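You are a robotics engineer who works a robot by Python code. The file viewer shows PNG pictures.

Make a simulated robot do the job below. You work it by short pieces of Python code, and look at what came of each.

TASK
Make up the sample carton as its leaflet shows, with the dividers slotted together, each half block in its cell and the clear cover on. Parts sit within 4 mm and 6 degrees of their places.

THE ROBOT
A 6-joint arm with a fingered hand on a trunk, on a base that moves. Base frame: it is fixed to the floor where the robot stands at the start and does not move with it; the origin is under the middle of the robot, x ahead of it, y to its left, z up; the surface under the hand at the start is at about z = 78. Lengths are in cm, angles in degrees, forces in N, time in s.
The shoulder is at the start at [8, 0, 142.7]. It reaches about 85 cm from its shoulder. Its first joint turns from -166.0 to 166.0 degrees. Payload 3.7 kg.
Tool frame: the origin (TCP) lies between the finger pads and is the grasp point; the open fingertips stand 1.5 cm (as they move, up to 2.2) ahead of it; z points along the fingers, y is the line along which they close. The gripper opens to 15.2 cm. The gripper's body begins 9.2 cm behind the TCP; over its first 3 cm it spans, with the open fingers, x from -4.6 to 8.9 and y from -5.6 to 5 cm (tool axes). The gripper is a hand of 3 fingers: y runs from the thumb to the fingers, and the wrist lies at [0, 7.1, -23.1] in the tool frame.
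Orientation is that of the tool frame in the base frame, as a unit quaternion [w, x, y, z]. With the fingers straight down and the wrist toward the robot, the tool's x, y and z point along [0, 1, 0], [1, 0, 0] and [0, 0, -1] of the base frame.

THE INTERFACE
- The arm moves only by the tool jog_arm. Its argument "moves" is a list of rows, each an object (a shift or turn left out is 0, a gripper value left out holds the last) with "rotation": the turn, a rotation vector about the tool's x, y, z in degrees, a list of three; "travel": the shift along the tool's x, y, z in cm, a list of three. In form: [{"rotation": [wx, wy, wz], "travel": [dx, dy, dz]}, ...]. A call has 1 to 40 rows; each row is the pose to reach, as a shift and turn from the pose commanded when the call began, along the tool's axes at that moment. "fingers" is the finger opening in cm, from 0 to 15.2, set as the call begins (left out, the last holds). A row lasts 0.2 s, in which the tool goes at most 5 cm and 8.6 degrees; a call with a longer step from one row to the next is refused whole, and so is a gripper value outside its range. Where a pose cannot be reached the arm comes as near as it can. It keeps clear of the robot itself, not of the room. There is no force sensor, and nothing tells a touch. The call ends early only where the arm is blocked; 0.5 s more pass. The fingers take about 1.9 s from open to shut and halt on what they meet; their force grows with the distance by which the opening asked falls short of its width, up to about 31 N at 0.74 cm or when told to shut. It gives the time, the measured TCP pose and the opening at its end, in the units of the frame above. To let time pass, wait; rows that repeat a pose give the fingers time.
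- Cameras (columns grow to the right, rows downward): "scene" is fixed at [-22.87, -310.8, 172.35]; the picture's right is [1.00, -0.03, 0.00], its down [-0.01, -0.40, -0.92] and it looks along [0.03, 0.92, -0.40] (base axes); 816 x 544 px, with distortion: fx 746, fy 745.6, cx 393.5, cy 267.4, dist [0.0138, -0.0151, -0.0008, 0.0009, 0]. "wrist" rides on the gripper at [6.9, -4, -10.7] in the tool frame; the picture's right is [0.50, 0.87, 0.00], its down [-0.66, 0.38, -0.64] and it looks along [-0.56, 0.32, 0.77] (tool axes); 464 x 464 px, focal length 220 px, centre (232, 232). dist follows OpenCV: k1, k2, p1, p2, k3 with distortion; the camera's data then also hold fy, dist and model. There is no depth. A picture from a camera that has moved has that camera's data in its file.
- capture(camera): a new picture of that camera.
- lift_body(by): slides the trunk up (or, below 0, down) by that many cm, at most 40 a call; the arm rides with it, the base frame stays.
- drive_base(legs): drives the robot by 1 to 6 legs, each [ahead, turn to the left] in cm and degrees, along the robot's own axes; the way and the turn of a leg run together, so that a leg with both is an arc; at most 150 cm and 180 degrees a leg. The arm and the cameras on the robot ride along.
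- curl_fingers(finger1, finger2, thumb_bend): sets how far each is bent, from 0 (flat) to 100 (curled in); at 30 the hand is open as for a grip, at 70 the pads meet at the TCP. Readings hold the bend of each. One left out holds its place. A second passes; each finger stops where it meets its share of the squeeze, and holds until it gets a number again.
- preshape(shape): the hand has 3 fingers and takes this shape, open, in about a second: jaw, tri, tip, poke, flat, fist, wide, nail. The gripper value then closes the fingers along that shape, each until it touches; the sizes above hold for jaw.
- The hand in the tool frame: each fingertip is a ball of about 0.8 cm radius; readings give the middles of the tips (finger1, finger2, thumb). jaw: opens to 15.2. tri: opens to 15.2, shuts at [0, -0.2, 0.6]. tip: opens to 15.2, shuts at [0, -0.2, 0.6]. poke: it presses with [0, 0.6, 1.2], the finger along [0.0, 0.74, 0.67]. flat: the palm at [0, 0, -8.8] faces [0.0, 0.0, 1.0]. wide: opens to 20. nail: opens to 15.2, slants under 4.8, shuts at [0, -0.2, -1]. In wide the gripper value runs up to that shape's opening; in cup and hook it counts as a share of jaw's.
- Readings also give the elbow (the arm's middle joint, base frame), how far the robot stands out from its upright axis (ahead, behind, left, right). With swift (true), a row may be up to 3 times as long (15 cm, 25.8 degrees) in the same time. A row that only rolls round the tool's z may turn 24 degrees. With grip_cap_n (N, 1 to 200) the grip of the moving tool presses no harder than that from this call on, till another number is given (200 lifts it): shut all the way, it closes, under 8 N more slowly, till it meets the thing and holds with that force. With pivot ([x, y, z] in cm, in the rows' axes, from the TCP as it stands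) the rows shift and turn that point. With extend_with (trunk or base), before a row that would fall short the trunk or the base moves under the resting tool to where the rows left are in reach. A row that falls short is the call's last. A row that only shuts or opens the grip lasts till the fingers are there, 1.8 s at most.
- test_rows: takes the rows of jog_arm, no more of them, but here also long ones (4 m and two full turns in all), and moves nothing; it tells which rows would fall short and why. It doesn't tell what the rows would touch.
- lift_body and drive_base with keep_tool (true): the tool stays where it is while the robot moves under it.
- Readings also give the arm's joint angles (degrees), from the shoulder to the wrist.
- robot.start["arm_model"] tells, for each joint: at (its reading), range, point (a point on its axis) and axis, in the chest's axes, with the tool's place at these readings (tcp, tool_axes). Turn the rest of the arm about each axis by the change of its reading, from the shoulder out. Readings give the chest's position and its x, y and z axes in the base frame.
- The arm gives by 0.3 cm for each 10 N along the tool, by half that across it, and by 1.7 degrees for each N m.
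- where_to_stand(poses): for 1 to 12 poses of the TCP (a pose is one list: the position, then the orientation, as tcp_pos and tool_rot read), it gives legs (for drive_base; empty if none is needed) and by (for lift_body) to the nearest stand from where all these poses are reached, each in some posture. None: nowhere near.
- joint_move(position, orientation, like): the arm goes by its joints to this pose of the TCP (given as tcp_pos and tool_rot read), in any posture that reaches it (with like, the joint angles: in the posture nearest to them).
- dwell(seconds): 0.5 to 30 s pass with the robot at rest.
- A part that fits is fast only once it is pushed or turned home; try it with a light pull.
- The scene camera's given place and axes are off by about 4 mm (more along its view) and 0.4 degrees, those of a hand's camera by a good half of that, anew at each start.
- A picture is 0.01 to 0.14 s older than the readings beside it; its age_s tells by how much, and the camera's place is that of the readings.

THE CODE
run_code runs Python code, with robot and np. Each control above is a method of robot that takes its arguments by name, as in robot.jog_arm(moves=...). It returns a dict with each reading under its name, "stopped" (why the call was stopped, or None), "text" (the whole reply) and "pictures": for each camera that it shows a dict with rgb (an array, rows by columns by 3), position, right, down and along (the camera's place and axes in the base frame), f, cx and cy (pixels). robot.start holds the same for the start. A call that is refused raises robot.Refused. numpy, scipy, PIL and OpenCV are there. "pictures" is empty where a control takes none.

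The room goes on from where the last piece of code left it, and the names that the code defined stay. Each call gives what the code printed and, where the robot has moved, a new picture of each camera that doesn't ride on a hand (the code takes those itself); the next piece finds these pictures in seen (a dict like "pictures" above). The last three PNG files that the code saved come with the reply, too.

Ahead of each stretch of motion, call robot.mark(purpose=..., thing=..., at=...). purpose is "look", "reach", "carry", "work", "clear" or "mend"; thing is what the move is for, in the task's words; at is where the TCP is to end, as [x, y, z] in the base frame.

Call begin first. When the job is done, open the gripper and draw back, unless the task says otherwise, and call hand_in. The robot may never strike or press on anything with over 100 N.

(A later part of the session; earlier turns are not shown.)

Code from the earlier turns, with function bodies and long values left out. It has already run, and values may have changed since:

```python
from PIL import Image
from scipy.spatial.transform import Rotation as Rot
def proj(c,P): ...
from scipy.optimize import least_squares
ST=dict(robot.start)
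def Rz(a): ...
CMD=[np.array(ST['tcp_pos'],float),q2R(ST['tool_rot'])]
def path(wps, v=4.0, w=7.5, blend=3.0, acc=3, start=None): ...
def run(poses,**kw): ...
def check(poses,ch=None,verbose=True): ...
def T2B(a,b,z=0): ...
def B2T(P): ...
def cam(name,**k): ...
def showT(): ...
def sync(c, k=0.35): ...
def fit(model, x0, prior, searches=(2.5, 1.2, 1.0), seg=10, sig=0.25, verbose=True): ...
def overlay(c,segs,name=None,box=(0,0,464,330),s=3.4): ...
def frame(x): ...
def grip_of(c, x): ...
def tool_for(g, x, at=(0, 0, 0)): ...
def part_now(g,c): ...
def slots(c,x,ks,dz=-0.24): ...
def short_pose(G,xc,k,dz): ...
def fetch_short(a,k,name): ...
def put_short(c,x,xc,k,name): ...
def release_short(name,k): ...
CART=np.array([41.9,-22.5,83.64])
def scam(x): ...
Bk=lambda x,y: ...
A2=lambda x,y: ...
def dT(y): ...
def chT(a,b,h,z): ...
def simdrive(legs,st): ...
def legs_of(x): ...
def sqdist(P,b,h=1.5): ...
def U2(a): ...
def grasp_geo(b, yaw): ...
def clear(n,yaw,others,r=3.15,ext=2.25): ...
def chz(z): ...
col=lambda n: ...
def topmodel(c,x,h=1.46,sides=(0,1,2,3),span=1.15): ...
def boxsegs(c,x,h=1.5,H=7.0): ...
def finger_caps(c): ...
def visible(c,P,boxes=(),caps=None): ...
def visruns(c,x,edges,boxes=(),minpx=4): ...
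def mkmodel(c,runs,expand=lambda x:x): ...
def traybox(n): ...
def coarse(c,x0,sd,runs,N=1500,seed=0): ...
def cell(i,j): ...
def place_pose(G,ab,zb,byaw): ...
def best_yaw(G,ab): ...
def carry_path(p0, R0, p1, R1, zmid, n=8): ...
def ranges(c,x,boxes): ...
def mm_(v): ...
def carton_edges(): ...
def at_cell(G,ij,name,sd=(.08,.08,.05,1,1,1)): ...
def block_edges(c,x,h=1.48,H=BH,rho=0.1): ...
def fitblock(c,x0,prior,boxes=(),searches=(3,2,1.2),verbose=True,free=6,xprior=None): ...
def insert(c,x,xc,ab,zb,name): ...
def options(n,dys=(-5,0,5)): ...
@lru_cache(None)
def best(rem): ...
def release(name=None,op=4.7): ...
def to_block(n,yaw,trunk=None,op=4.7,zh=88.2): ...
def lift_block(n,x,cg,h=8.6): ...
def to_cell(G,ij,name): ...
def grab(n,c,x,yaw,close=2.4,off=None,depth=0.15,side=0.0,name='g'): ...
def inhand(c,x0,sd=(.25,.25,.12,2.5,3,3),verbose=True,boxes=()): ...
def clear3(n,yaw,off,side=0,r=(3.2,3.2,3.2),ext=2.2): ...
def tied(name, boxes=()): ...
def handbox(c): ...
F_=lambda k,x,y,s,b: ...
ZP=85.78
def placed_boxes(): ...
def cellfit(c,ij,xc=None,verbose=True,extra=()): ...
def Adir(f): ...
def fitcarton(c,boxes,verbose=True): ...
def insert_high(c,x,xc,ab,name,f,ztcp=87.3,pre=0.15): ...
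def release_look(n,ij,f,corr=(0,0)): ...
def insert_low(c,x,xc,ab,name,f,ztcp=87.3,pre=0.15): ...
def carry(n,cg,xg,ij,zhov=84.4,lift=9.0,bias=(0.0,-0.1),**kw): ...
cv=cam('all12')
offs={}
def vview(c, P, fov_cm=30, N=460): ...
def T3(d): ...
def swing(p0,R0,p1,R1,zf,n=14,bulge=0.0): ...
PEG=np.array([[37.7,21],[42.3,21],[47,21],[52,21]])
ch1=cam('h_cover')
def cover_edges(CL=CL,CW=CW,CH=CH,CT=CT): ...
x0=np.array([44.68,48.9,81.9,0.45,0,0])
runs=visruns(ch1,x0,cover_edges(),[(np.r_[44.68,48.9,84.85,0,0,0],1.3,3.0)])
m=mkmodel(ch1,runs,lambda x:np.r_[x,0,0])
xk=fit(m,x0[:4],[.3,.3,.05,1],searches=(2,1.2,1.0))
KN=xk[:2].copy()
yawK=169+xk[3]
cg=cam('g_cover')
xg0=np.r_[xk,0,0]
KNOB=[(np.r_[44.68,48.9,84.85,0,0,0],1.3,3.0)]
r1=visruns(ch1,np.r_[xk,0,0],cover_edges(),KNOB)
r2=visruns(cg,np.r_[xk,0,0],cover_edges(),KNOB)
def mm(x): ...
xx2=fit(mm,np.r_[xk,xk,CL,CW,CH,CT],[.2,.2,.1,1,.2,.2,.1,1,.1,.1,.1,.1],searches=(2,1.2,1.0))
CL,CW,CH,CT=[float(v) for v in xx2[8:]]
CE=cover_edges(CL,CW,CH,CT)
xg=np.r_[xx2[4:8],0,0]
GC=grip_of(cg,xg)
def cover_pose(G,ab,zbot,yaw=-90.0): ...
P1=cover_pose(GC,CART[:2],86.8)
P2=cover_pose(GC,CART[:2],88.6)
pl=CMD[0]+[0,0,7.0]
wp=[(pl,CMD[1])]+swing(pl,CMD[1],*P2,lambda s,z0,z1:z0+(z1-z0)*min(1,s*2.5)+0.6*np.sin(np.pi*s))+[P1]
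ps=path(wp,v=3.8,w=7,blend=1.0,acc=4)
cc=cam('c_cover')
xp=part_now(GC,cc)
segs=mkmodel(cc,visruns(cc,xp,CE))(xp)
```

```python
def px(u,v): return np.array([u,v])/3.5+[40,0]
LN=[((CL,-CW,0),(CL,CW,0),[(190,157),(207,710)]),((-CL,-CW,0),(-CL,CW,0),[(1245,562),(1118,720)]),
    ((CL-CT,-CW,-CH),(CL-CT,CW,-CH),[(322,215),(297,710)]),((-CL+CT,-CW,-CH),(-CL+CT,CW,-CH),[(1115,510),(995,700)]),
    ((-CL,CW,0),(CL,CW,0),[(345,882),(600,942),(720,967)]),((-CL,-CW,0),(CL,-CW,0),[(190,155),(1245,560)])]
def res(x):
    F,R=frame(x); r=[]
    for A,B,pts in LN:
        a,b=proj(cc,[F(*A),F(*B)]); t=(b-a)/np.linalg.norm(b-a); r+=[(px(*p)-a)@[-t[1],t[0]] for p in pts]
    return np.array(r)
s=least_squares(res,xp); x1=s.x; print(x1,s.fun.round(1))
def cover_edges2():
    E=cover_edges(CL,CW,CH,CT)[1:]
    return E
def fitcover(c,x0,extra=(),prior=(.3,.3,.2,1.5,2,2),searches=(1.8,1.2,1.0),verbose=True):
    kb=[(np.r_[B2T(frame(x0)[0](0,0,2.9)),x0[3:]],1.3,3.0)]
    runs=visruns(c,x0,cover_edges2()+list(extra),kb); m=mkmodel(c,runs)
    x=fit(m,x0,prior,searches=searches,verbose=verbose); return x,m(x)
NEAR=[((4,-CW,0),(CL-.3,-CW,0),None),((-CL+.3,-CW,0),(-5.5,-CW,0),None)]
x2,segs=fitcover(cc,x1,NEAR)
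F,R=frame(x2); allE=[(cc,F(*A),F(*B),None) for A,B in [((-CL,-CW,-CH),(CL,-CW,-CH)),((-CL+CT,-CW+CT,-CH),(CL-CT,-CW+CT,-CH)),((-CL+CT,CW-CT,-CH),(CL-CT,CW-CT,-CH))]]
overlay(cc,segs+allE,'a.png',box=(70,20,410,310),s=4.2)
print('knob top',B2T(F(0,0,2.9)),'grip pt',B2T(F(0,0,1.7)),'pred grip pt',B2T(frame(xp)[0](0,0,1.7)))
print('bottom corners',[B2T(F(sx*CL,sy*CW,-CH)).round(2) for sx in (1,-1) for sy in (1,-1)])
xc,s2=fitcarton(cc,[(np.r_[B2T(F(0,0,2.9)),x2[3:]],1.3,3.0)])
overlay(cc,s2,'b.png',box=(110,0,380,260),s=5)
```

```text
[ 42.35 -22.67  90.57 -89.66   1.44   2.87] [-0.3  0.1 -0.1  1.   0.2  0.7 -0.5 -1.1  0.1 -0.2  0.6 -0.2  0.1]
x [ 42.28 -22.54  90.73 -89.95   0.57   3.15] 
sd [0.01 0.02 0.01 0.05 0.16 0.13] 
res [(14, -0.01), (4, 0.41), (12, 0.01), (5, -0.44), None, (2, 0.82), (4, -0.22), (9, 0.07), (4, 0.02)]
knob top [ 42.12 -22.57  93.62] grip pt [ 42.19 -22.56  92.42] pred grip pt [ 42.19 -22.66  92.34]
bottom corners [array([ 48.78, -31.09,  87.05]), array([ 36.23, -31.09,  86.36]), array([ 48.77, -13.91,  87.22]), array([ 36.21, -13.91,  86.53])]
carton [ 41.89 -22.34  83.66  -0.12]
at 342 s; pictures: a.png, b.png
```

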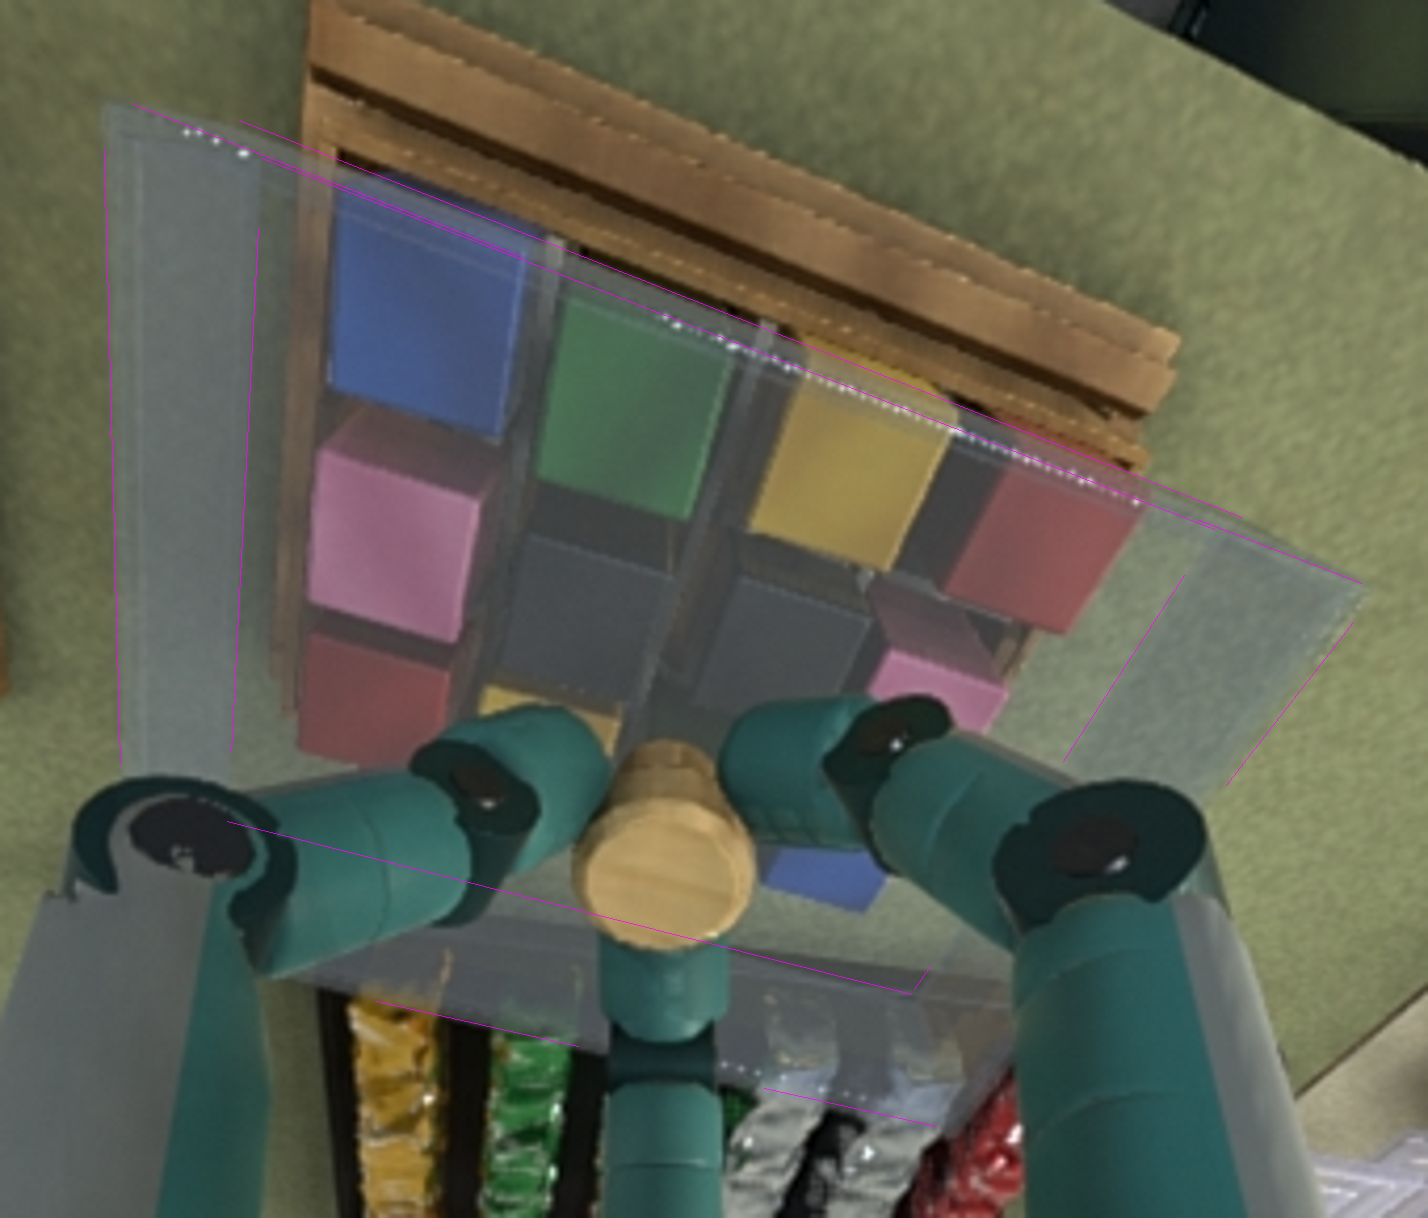

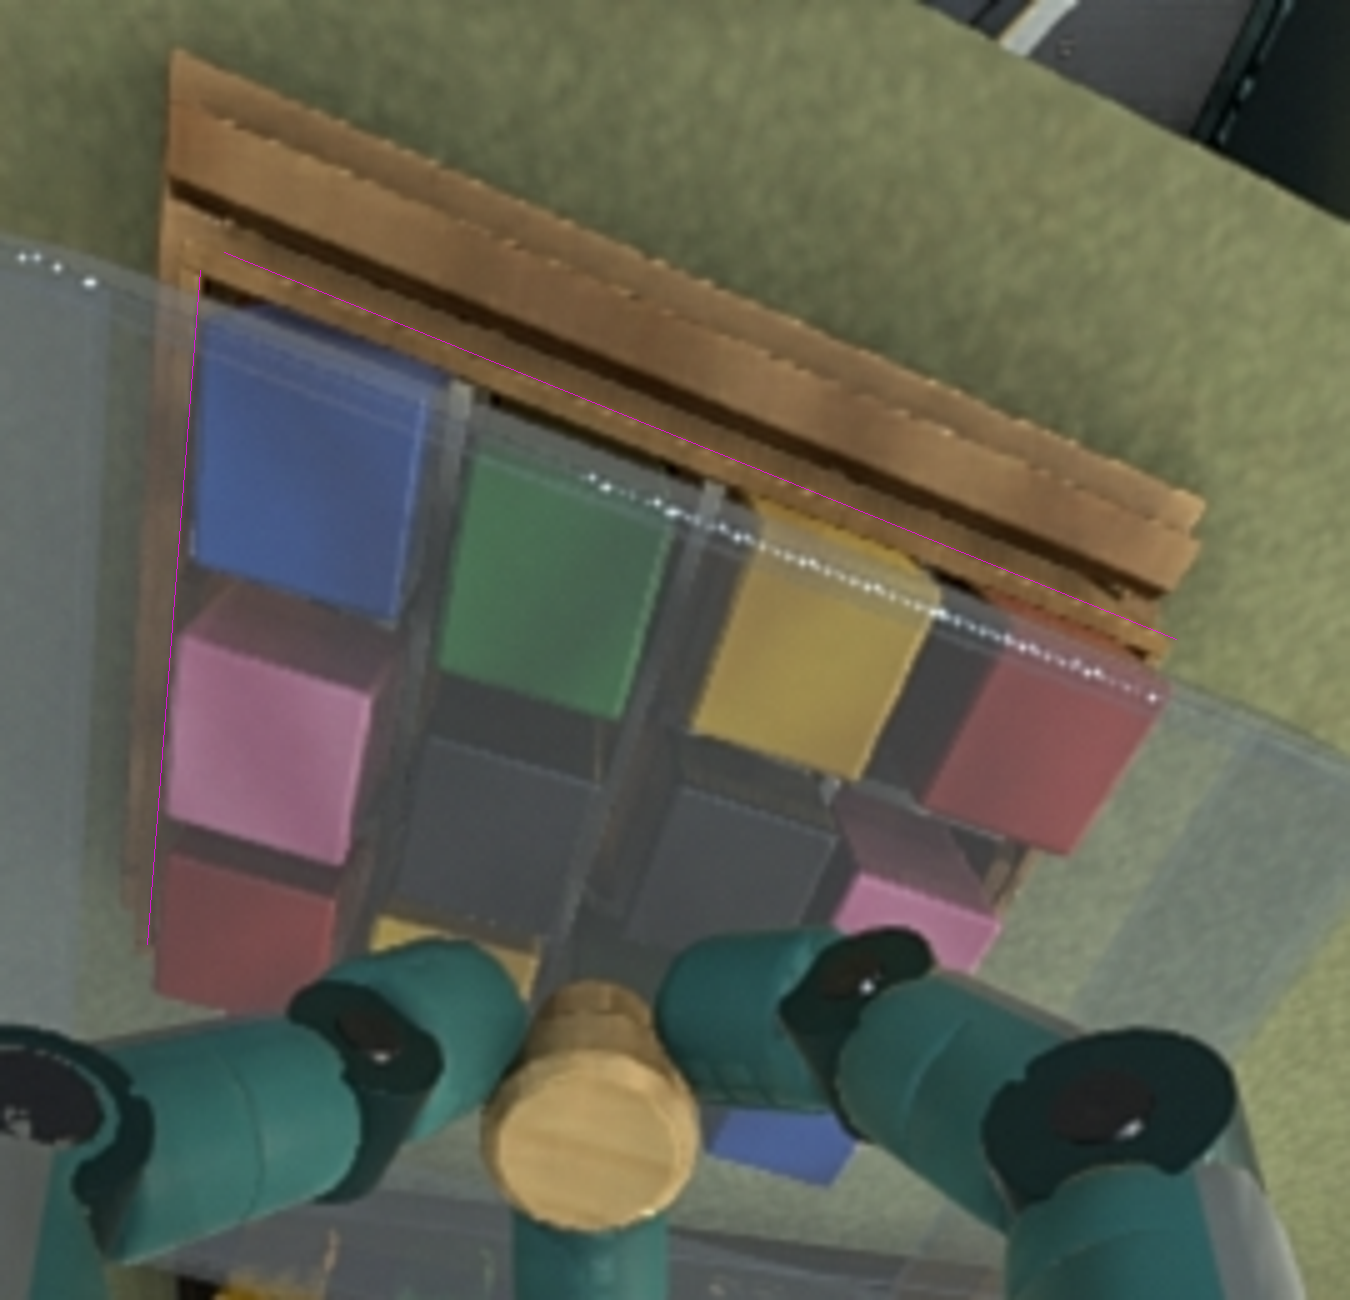

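```python
XC0=np.array([41.91,-22.5,83.66,-0.13])
def pack_edges():
    E=[]; W=5.85; L=8.15
    for ij,d in offs.items():
        o=cell(*ij)-CART[:2]+d[:2]; R=Rz(d[3])[:2,:2]; z=ZP-83.64+d[2]
        cs=[o+R@(np.array(k)*1.5) for k in ((1,1),(1,-1),(-1,-1),(-1,1))]
        for k in range(4):
            A,B=cs[k],cs[(k+1)%4]; A,B=A+.12*(B-A),B+.12*(A-B); E.append(((*A,z),(*B,z),None))
    E+=[((-W+.3,-L+.6,0),(-W+.3,L-.6,0),(-.2,0,0))]
    return E
PE=pack_edges()
def fitpack(c,xcov=None,x0=None,verbose=True,prior=(.3,.3,.01,.3)):
    x0=np.r_[XC0 if x0 is None else x0,0,0]
    bx=[(b[0]-np.array([0,0,.05,0,0,0]),1.45,b[2]) for b in placed_boxes()]
    if xcov is not None: bx.append((np.r_[B2T(frame(xcov)[0](0,0,2.9)),xcov[3:]],1.4,3.0))
    runs=visruns(c,x0,PE,bx); m=mkmodel(c,runs,lambda x:np.r_[x,0,0])
    x=fit(m,x0[:4],prior,searches=(2.2,1.2,1.0),verbose=False)
    if verbose: print('pack',x,len(runs))
    return x,m(x)
print(fitpack(cv)[0], fitpack(cv,prior=(.3,.3,.3,.3))[0])
xc,s2=fitpack(cc,x2); fitpack(cc,x2,prior=(.3,.3,.3,.3))
F,R=frame(np.r_[xc,0,0]); rim=[(cc,F(*A),F(*B),None) for A,B in [((-5.85,-8.15,0),(-5.85,8.15,0)),((-5.85,-8.15,0),(5.85,-8.15,0)),((-5.85,8.15,0),(5.85,8.15,0))]]
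overlay(cc,s2+rim,'b.png',box=(110,0,380,260),s=5)
```

```text
pack [ 41.91 -22.5   83.59  -0.1 ] 49
pack [ 41.92 -22.5   83.56  -0.1 ] 49
[ 41.91 -22.5   83.59  -0.1 ] [ 41.92 -22.5   83.56  -0.1 ]
pack [ 41.88 -22.59  83.66   0.16] 36
pack [ 41.88 -22.59  83.68   0.14] 36
at 342 s; pictures: b.png
```

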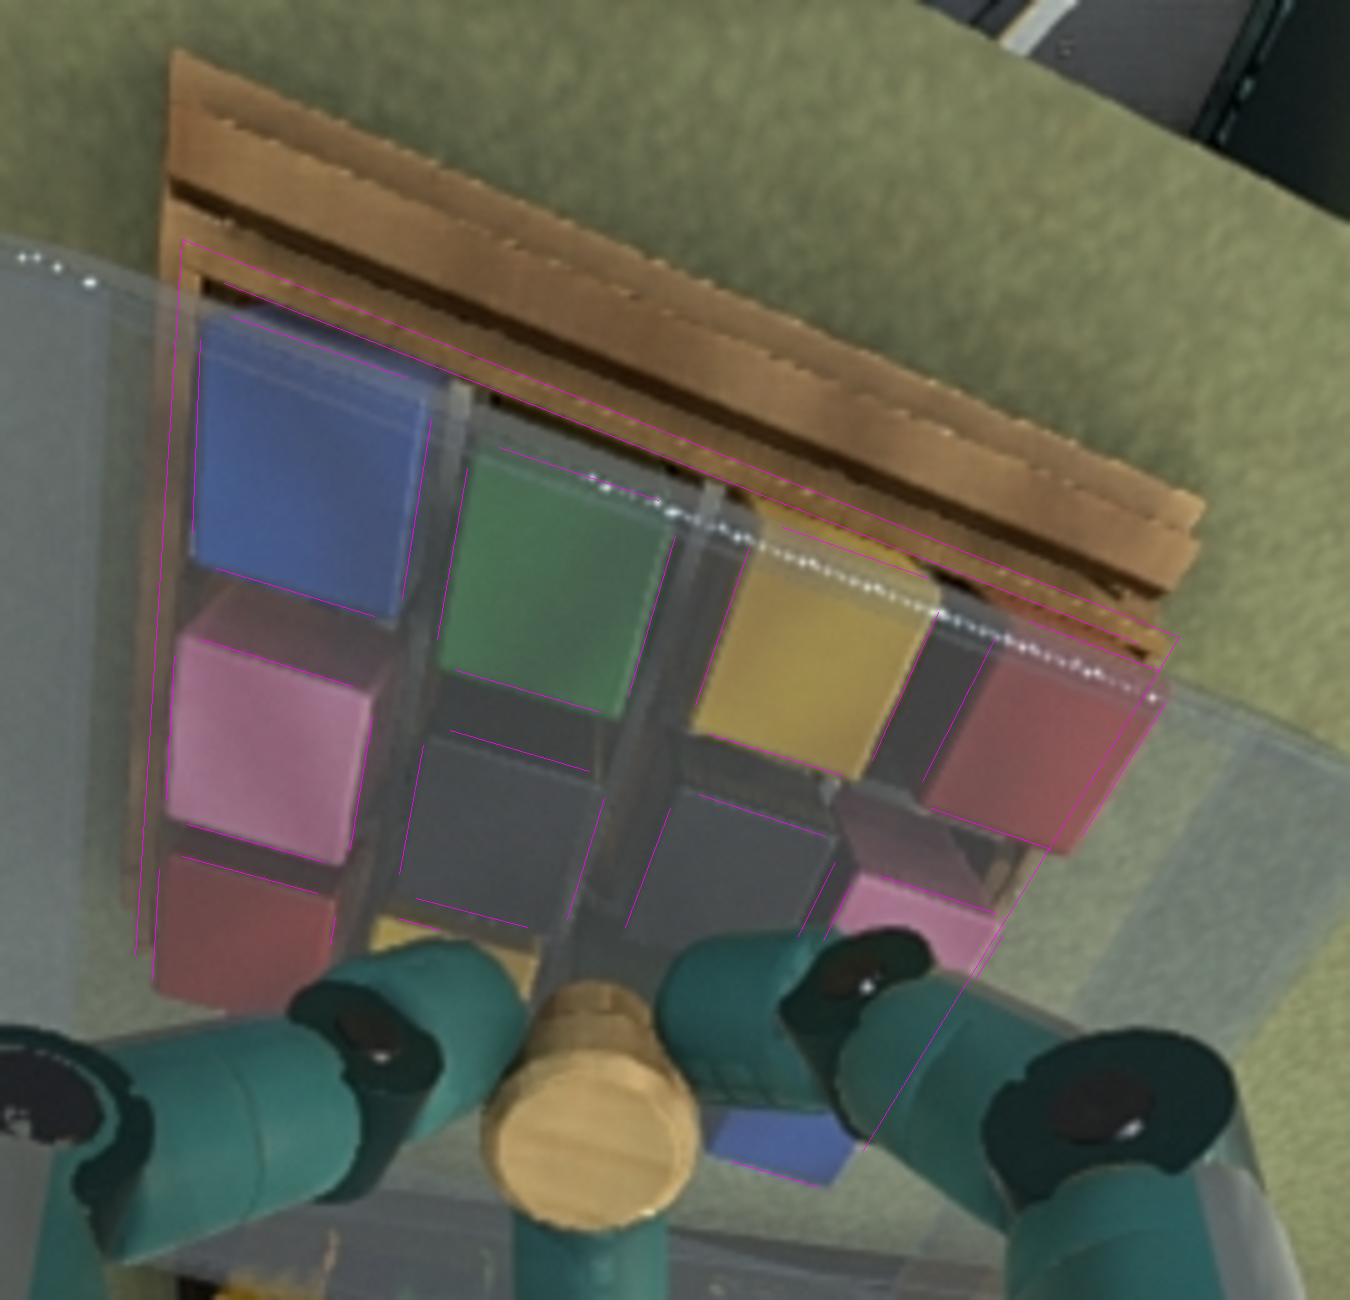

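```python
G2=grip_of(cc,x2); sync(cc,1)
yc=-90+xc[3]-0.05
ps=path([cover_pose(G2,xc[:2],86.4,yc),cover_pose(G2,xc[:2],84.2,yc)],v=0.8,w=2,blend=0.2); m_,d=check(ps); assert m_>3
run(ps)
def look_cover(G,name):
    c=cam(name); xp=part_now(G,c)
    x,segs=fitcover(c,xp,NEAR,prior=(.1,.1,.05,.5,.7,.7),searches=(2.0,1.2,1.0))
    xc,s2=fitpack(c,x,prior=(.3,.3,.1,.3))
    F,R=frame(x); Fc,Rc=frame(np.r_[xc,0,0])
    print('pred',xp)
    print('skirt centre off',Rc.T@(F(0,0,-CH)-Fc(0,0,0)),'dyaw %.2f'%(x[3]+90-xc[3]))
    print('inner corners',[(Rc.T@(F(sx*(CL-CT),sy*(CW-CT),-CH)-Fc(0,0,0))).round(2) for sx in (1,-1) for sy in (1,-1)])
    rim=[(c,Fc(*A),Fc(*B),None) for A,B in [((-5.85,-8.15,0),(-5.85,8.15,0)),((-5.85,-8.15,0),(5.85,-8.15,0)),((-5.85,8.15,0),(5.85,8.15,0))]]
    overlay(c,segs+s2,'a.png',box=(70,20,410,310),s=4.2); overlay(c,[],'b.png',box=(70,20,410,310),s=4.2)
    return c,x,xc
c3,x3,xc3=look_cover(G2,'c2_cover')
```

```text
n 7 min margin 13.4 at 0 dmax 46.5 end [  81.    3.    0.   94.  -19.  -60. -156.]
t 343.6 stop None p [ 44.82 -16.09  90.28] d [-0.03  0.16  0.04] yaw 87.5 zax [-3.12 -1.19] dR [ 0.02 -0.29  0.48] open 2.35 q [80.6, 2.8, 0.0, 94.8, -18.6, -60.2, -156.2] elb [38.34, 16.54, 113.09]
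x [ 41.83 -22.57  88.22 -89.72   1.02   1.28] 
sd [0.01 0.02 0.01 0.09 0.15 0.16] 
res [(12, -0.14), (4, 0.21), (12, 0.14), (2, -0.5), (1, -0.68), (4, -0.17), (4, -0.05), (8, 0.23), (4, -0.33)]
pack [ 41.89 -22.4   83.66   0.32] 32
pred [ 41.88 -22.47  88.2  -89.51  -0.01   0.23]
skirt centre off [ 0.02 -0.1   0.63] dyaw -0.04
inner corners [array([ 5.97, -8.36,  0.61]), array([-5.93, -8.34,  0.35]), array([5.98, 8.15, 0.91]), array([-5.92,  8.16,  0.64])]
at 344 s; pictures: scene, a.png, b.png
```

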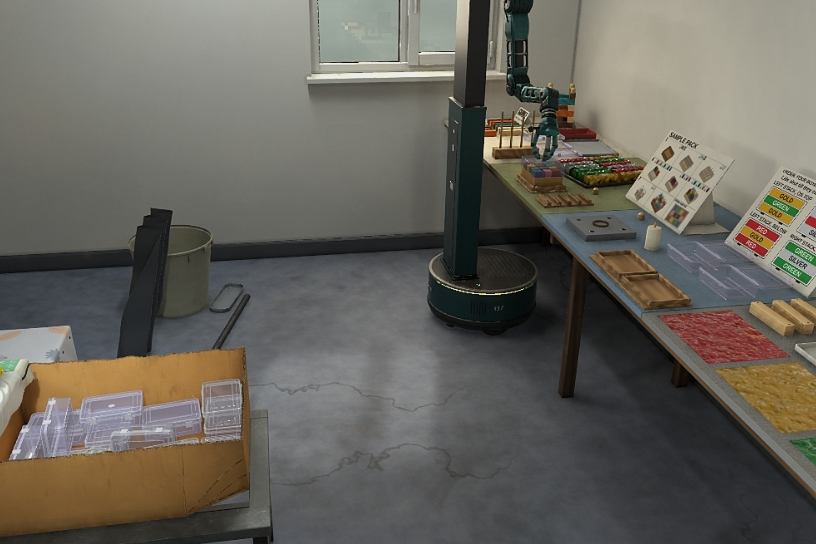

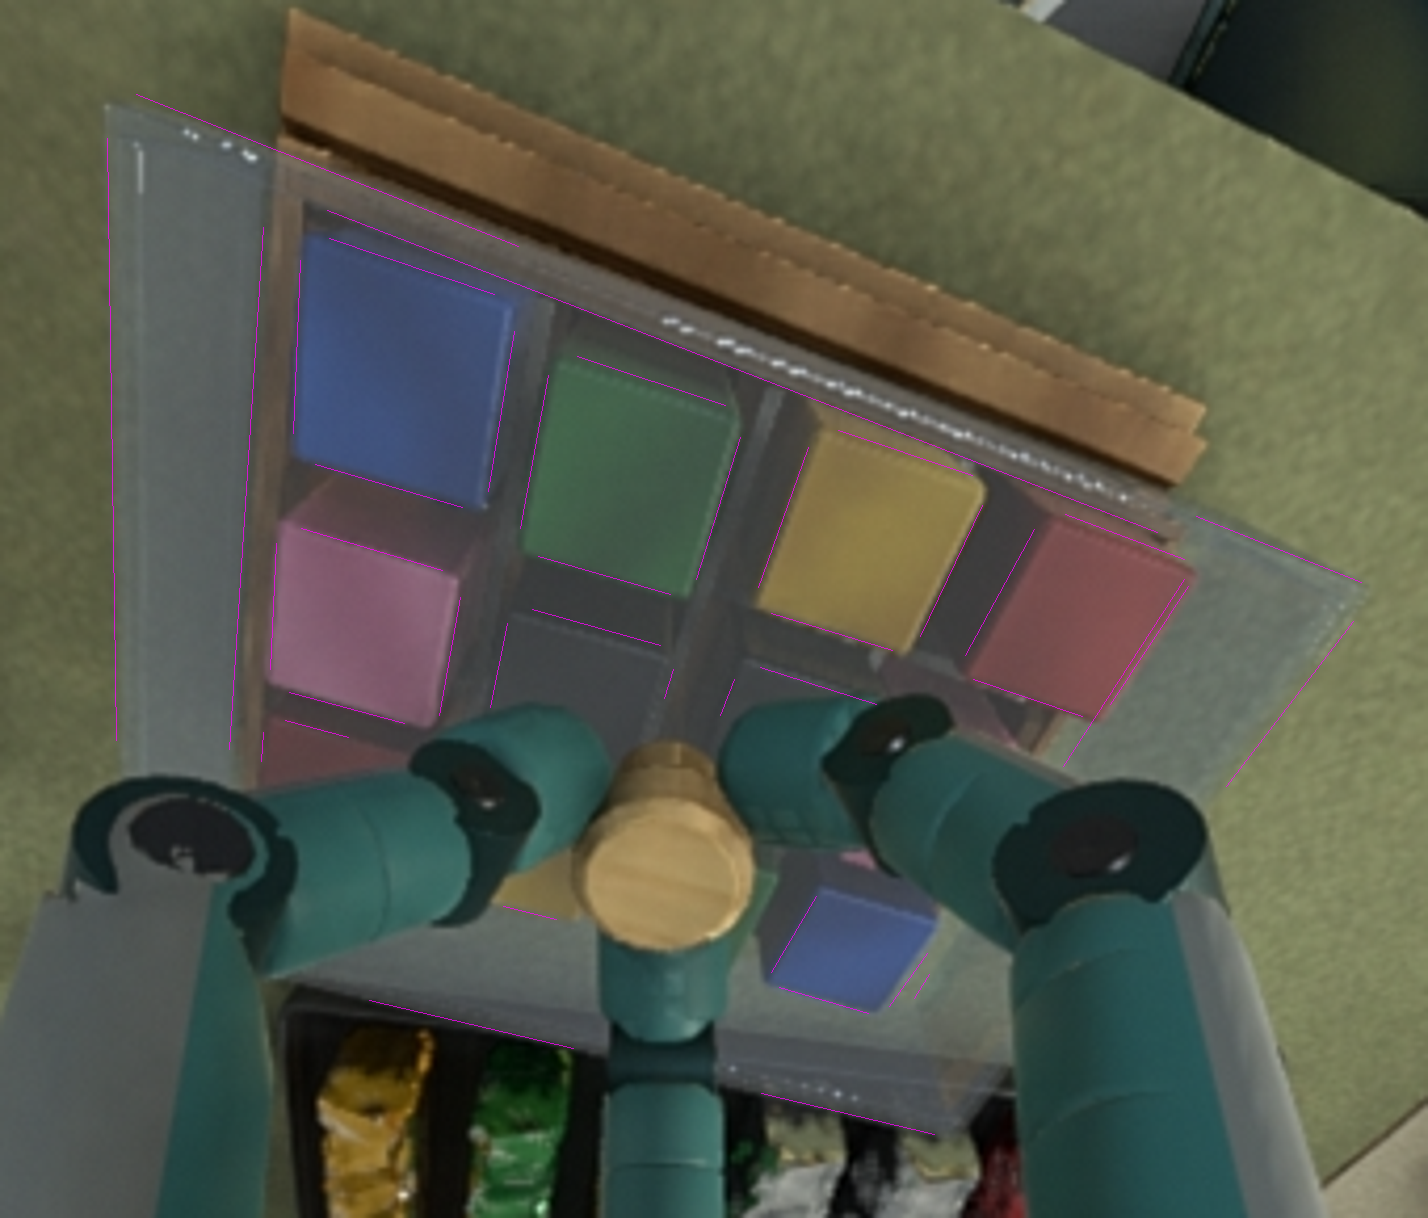

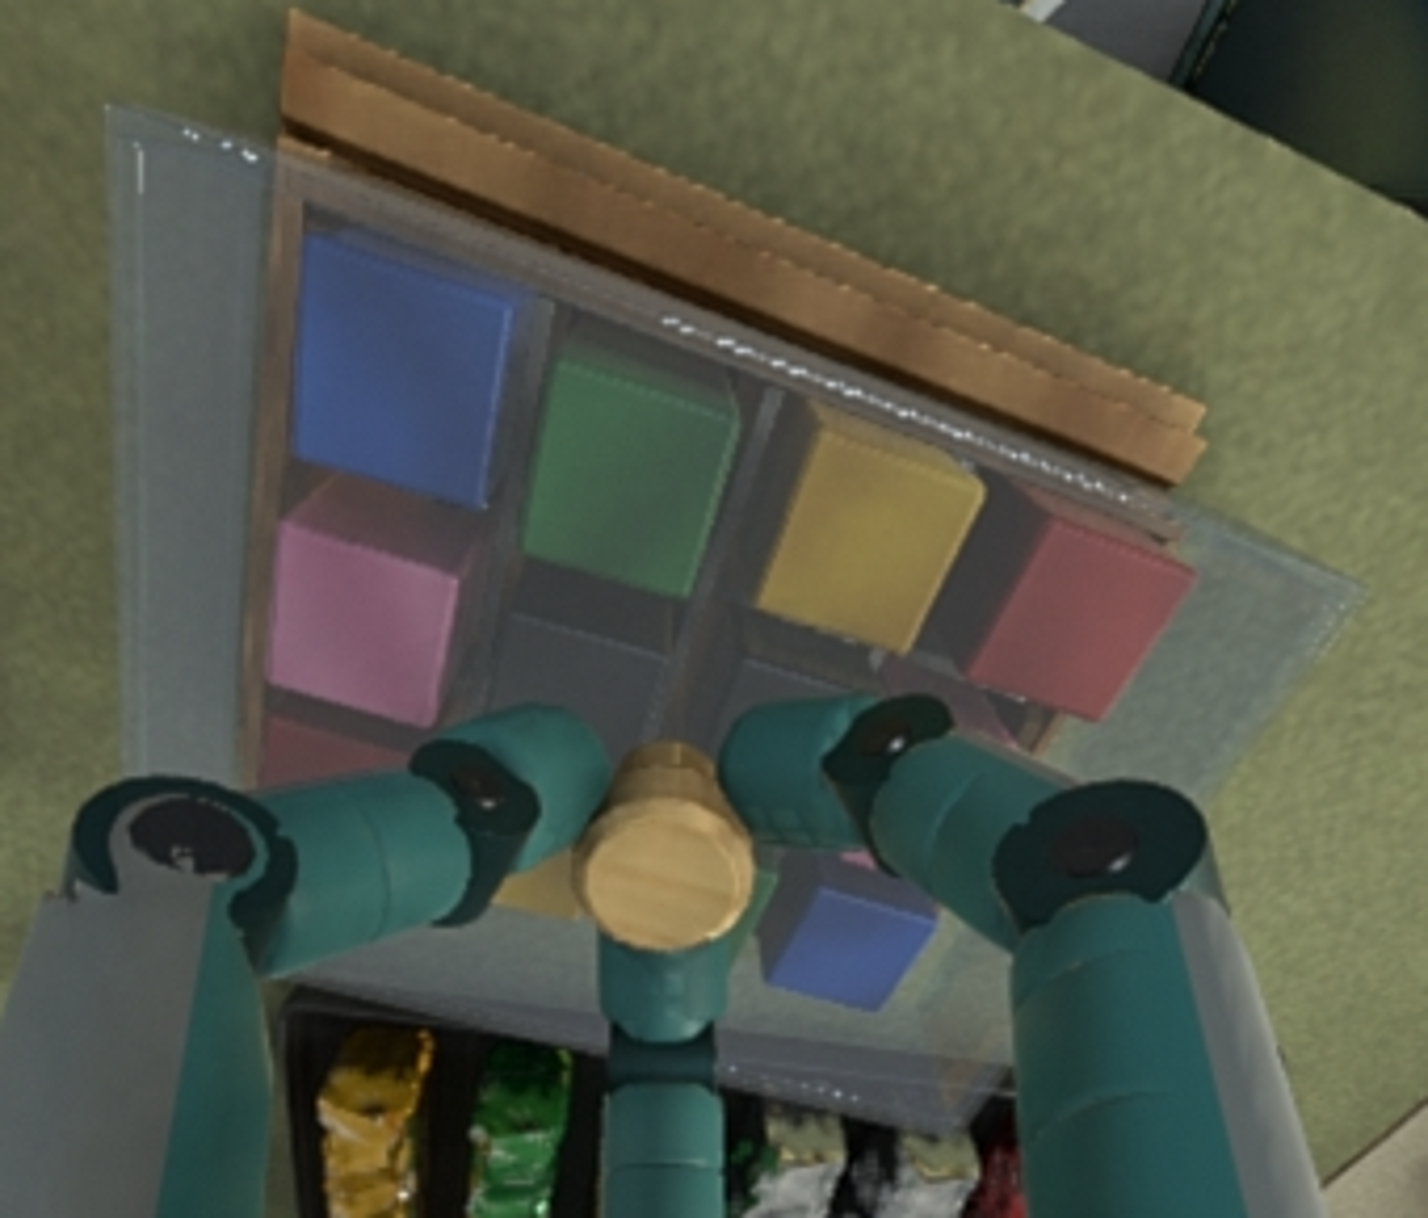

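```python
def NEAR2(): return [((CL,-CW,-0.2),(CL,-CW,-CH+.3),None),((-CL,-CW,-0.2),(-CL,-CW,-CH+.3),None)]
def relpose(c,x,xc):
    F,R=frame(x); Fc,Rc=frame(np.r_[xc,0,0])
    print('skirt centre off',Rc.T@(F(0,0,-CH)-Fc(0,0,0)),'dyaw %.2f'%(x[3]+90-xc[3]),'tilt',x[4:])
    print('inner corners',[(Rc.T@(F(sx*(CL-CT),sy*(CW-CT),-CH)-Fc(0,0,0))).round(2) for sx in (1,-1) for sy in (1,-1)])
xa,sa=fitcover(cc,x2,NEAR2()+[((-CL+.5,-CW,-CH),(CL-.5,-CW,-CH),None)],prior=(.1,.1,.05,.5,.7,.7),searches=(1.2,1.0))
Ga=grip_of(cc,xa); xp=part_now(Ga,c3); relpose(c3,xp,xc3)
xb,sb=fitcover(c3,xp,NEAR2(),prior=(.05,.05,.03,.3,.4,.4),searches=(1.3,1.0)); relpose(c3,xb,xc3)
F,R=frame(xb); Fc,Rc=frame(np.r_[xc3,0,0])
rim=[(c3,Fc(*A),Fc(*B),None) for A,B in [((-5.85,-8.15,0),(-5.85,8.15,0)),((-5.85,-8.15,0),(5.85,-8.15,0)),((-5.85,8.15,0),(5.85,8.15,0))]]
overlay(c3,sb+rim,'a.png',box=(70,20,410,310),s=4.2)
A_=Image.fromarray(cc['rgb']).crop((85,30,165,90)).resize((640,480),Image.BICUBIC); B_=Image.fromarray(c3['rgb']).crop((85,30,165,90)).resize((640,480),Image.BICUBIC)
C_=Image.fromarray(cc['rgb']).crop((320,130,400,210)).resize((640,640),Image.BICUBIC); D_=Image.fromarray(c3['rgb']).crop((320,130,400,210)).resize((640,640),Image.BICUBIC)
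W=Image.new('RGB',(1280,1120)); W.paste(A_,(0,0)); W.paste(B_,(640,0)); W.paste(C_,(0,480)); W.paste(D_,(640,480))
Image.fromarray(np.clip((np.array(W).astype(float)-50)*2.2,0,255).astype(np.uint8)).save('b.png')
```

```text
x [ 42.31 -22.55  90.72 -89.73   0.7    3.22] 
sd [0.01 0.01 0.01 0.04 0.14 0.12] 
res [(14, -0.01), (4, 0.21), (12, 0.12), (5, -0.46), (1, -0.75), (2, 0.92), (3, 0.12), (2, 0.1), (2, -0.01), (24, -0.01)]
skirt centre off [ 0.03 -0.07  0.59] dyaw 0.38 tilt [0.14 0.29]
inner corners [array([ 6.04, -8.28,  0.6 ]), array([-5.86, -8.36,  0.54]), array([5.93, 8.23, 0.64]), array([-5.97,  8.15,  0.58])]
x [ 41.92 -22.49  88.19 -89.3    0.25   0.65] 
sd [0.01 0.02 0.01 0.05 0.15 0.15] 
res [(14, -0.02), (3, 0.04), (12, 0.03), (1, -0.64), None, None, (4, 0.11), (2, 0.22), (3, 0.01)]
skirt centre off [ 0.07 -0.06  0.59] dyaw 0.38 tilt [0.25 0.65]
inner corners [array([ 6.08, -8.28,  0.62]), array([-5.83, -8.36,  0.49]), array([5.97, 8.23, 0.69]), array([-5.94,  8.15,  0.56])]
at 344 s; pictures: a.png, b.png
```

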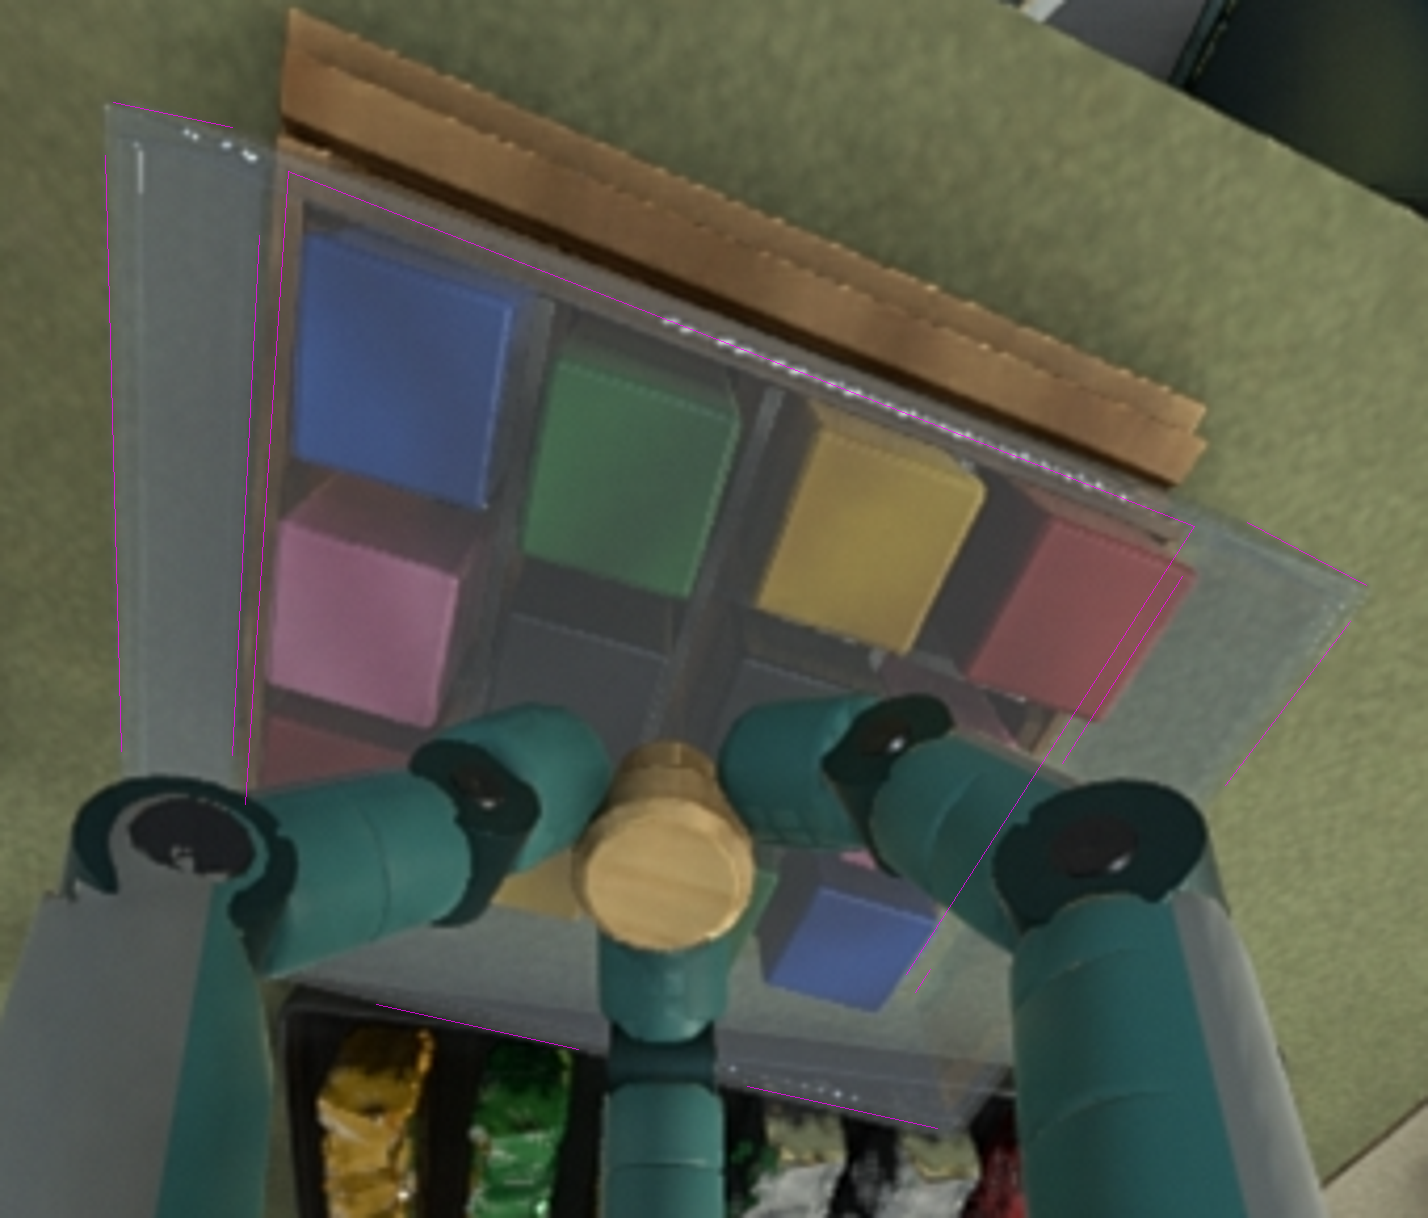

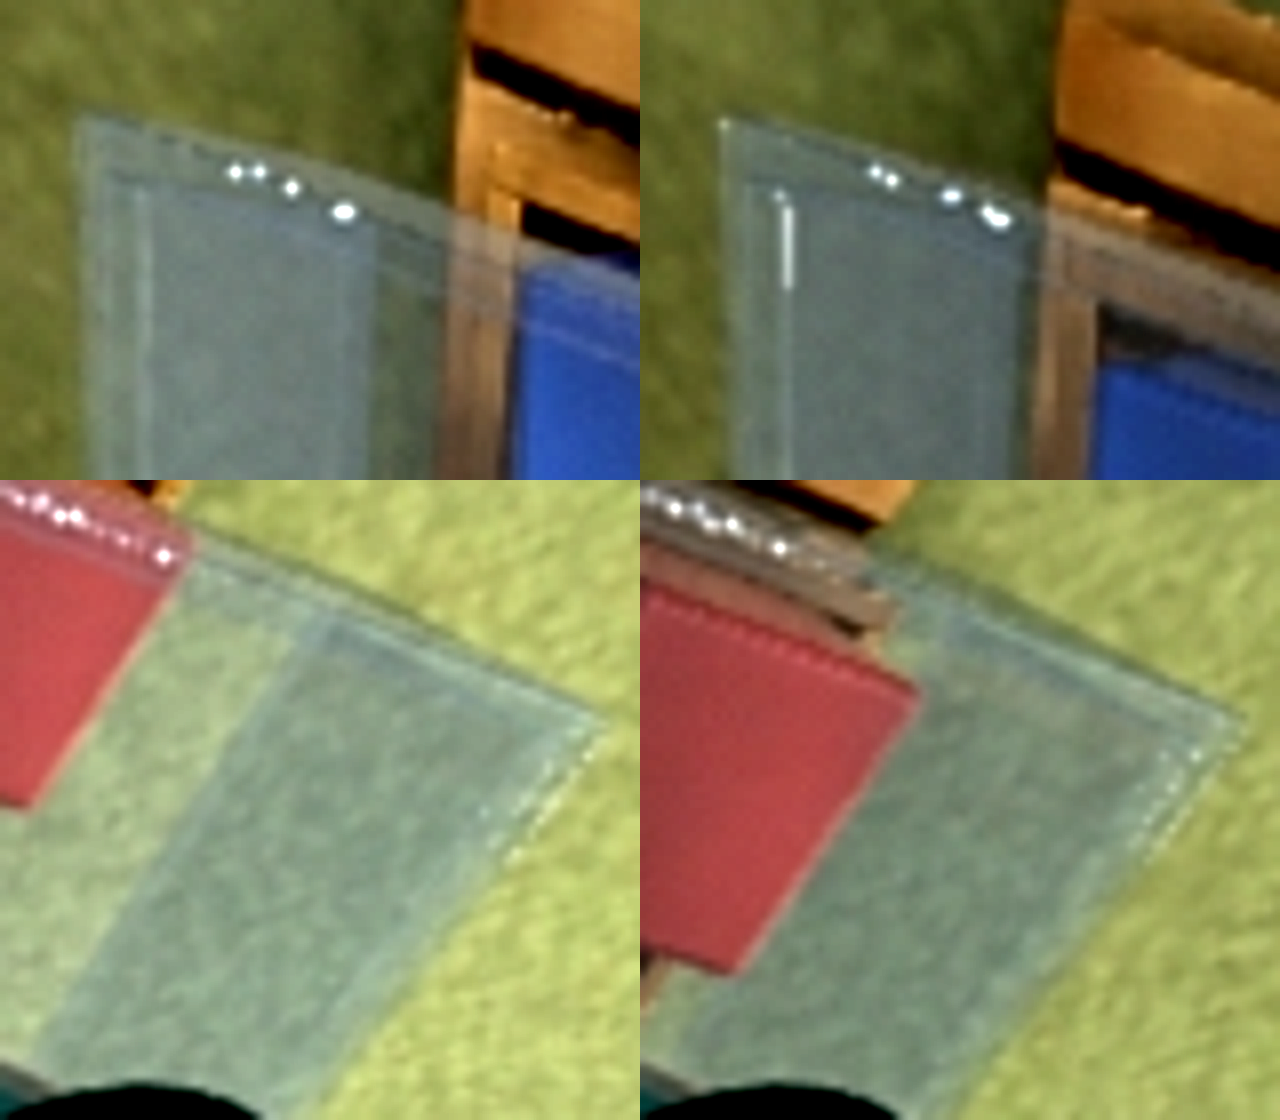

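```python
G3=grip_of(c3,xb); sync(c3,1); yc=-90+xc3[3]
ps=path([cover_pose(G3,xc3[:2],83.95,yc),cover_pose(G3,xc3[:2],83.05,yc)],v=0.3,w=1,blend=0.05); m_,d=check(ps); assert m_>3
run(ps)
def look_cover(G,name,x0=None,prior=(.1,.1,.05,.5,1,1),searches=(1.8,1.2,1.0)):
    c=cam(name); xp=part_now(G,c)
    x,segs=fitcover(c,xp,NEAR2(),prior=prior,searches=searches)
    xc,s2=fitpack(c,x,prior=(.3,.3,.1,.3)); print('pred',xp); relpose(c,x,xc)
    overlay(c,mkmodel(c,visruns(c,xp,cover_edges2()+NEAR2()))(xp),'a.png',box=(70,20,410,310),s=4.2)
    return c,x,xc
c4,x4,xc4=look_cover(G3,'c3_cover')
```

```text
n 7 min margin 16.0 at 0 dmax 47.2 end [  80.    3.    0.   92.  -20.  -58. -154.]
t 345.5 stop None p [ 44.8  -16.17  89.14] d [-0.01 -0.12  0.03] yaw 86.8 zax [-3.83 -1.61] dR [-0.12  0.03 -0.2 ] open 2.35 q [80.1, 2.6, 0.0, 92.3, -20.6, -57.7, -153.9] elb [37.92, 16.31, 112.98]
x [ 41.96 -22.54  86.87 -89.56   0.18  -1.02] 
sd [0.02 0.03 0.02 0.09 0.29 0.2 ] 
res [(7, -0.16), (2, 0.05), (3, 0.0), (2, 0.06), (1, 0.95), (4, -0.04), (1, 0.15), (2, 0.06), (1, 0.05)]
pack [ 41.92 -22.53  83.68   0.01] 30
pred [ 41.87 -22.55  86.93 -89.88  -0.13  -0.05]
skirt centre off [-0.03  0.01 -0.75] dyaw 0.42 tilt [ 0.18 -1.02]
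inner corners [array([ 5.98, -8.2 , -0.88]), array([-5.92, -8.29, -0.67]), array([ 5.86,  8.3 , -0.83]), array([-6.04,  8.22, -0.61])]
at 345 s; pictures: scene, a.png
```

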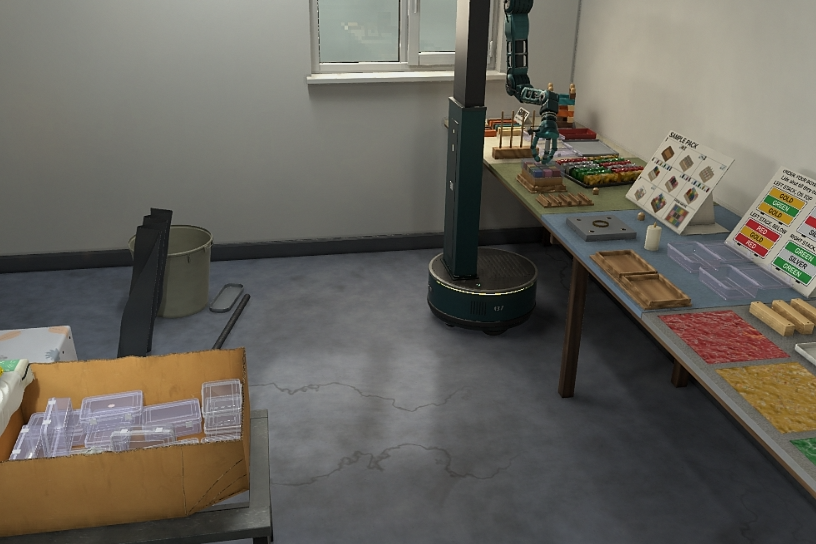

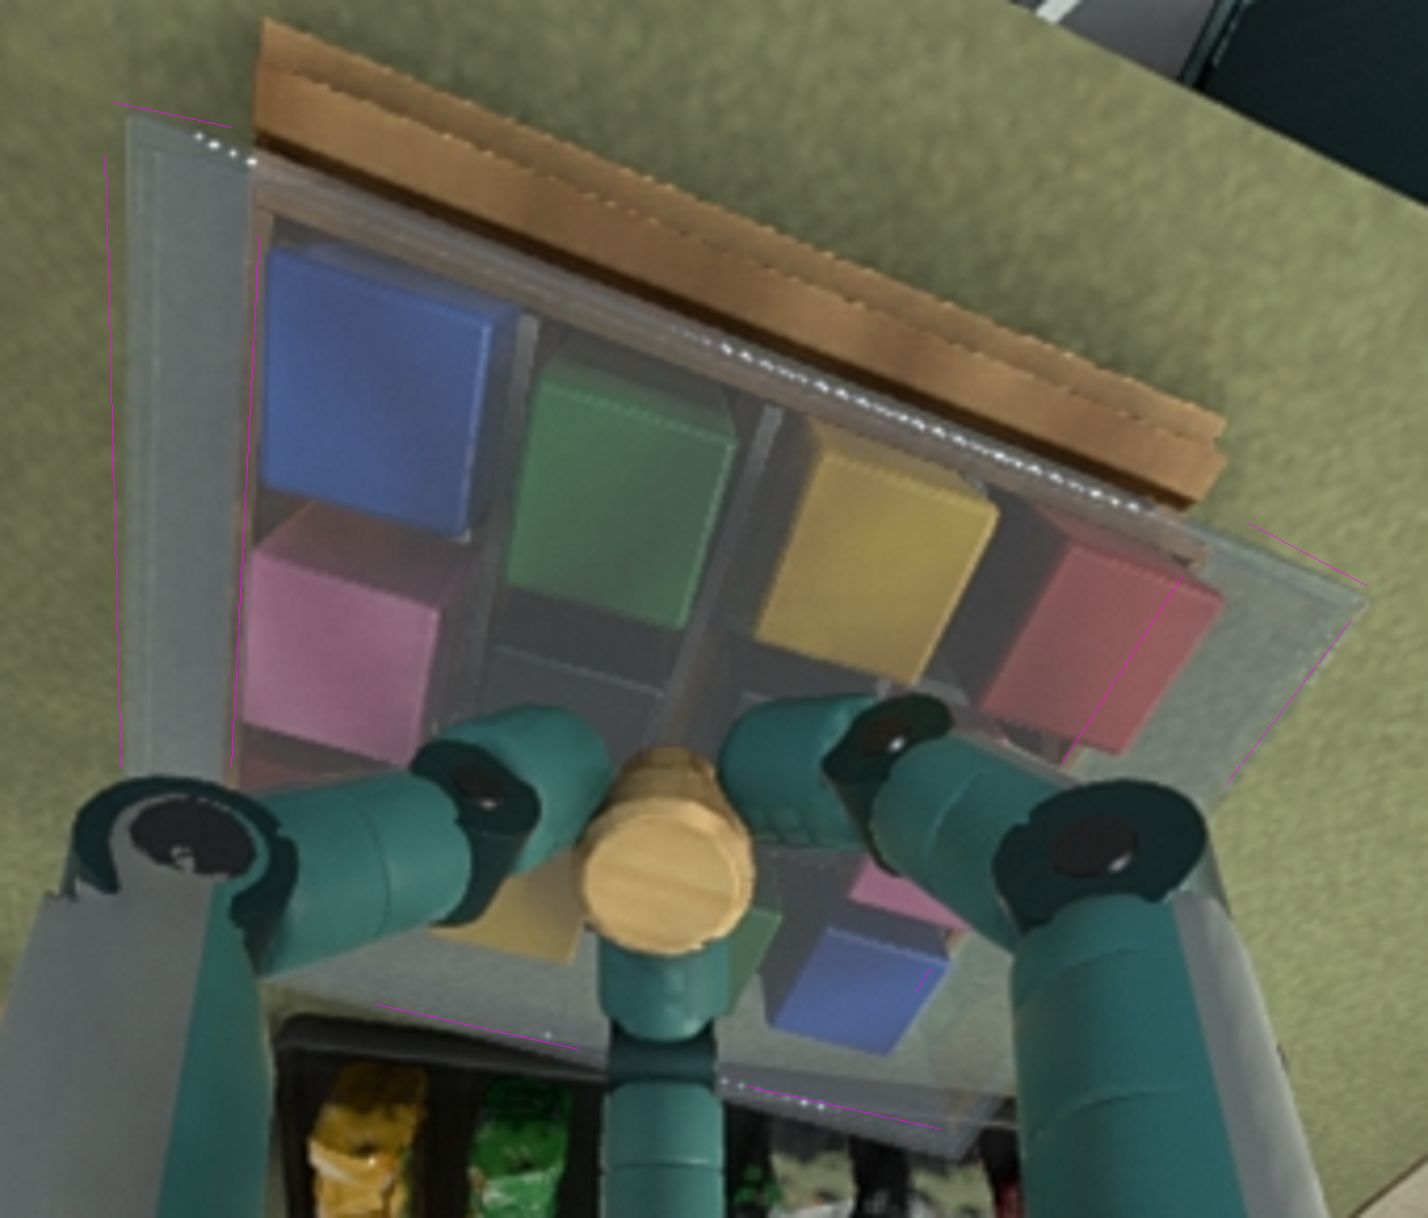

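```python
I=overlay(c4,[],None,box=(70,20,410,310),s=4.2)
Image.fromarray(np.clip((np.array(I).astype(float)-40)*1.9,0,255).astype(np.uint8)).save('a.png')
s=seen['scene']['rgb']; Image.fromarray(s).crop((505,135,585,200)).resize((1280,1040),Image.LANCZOS).save('b.png')
```

```text
at 345 s; pictures: a.png, b.png
```

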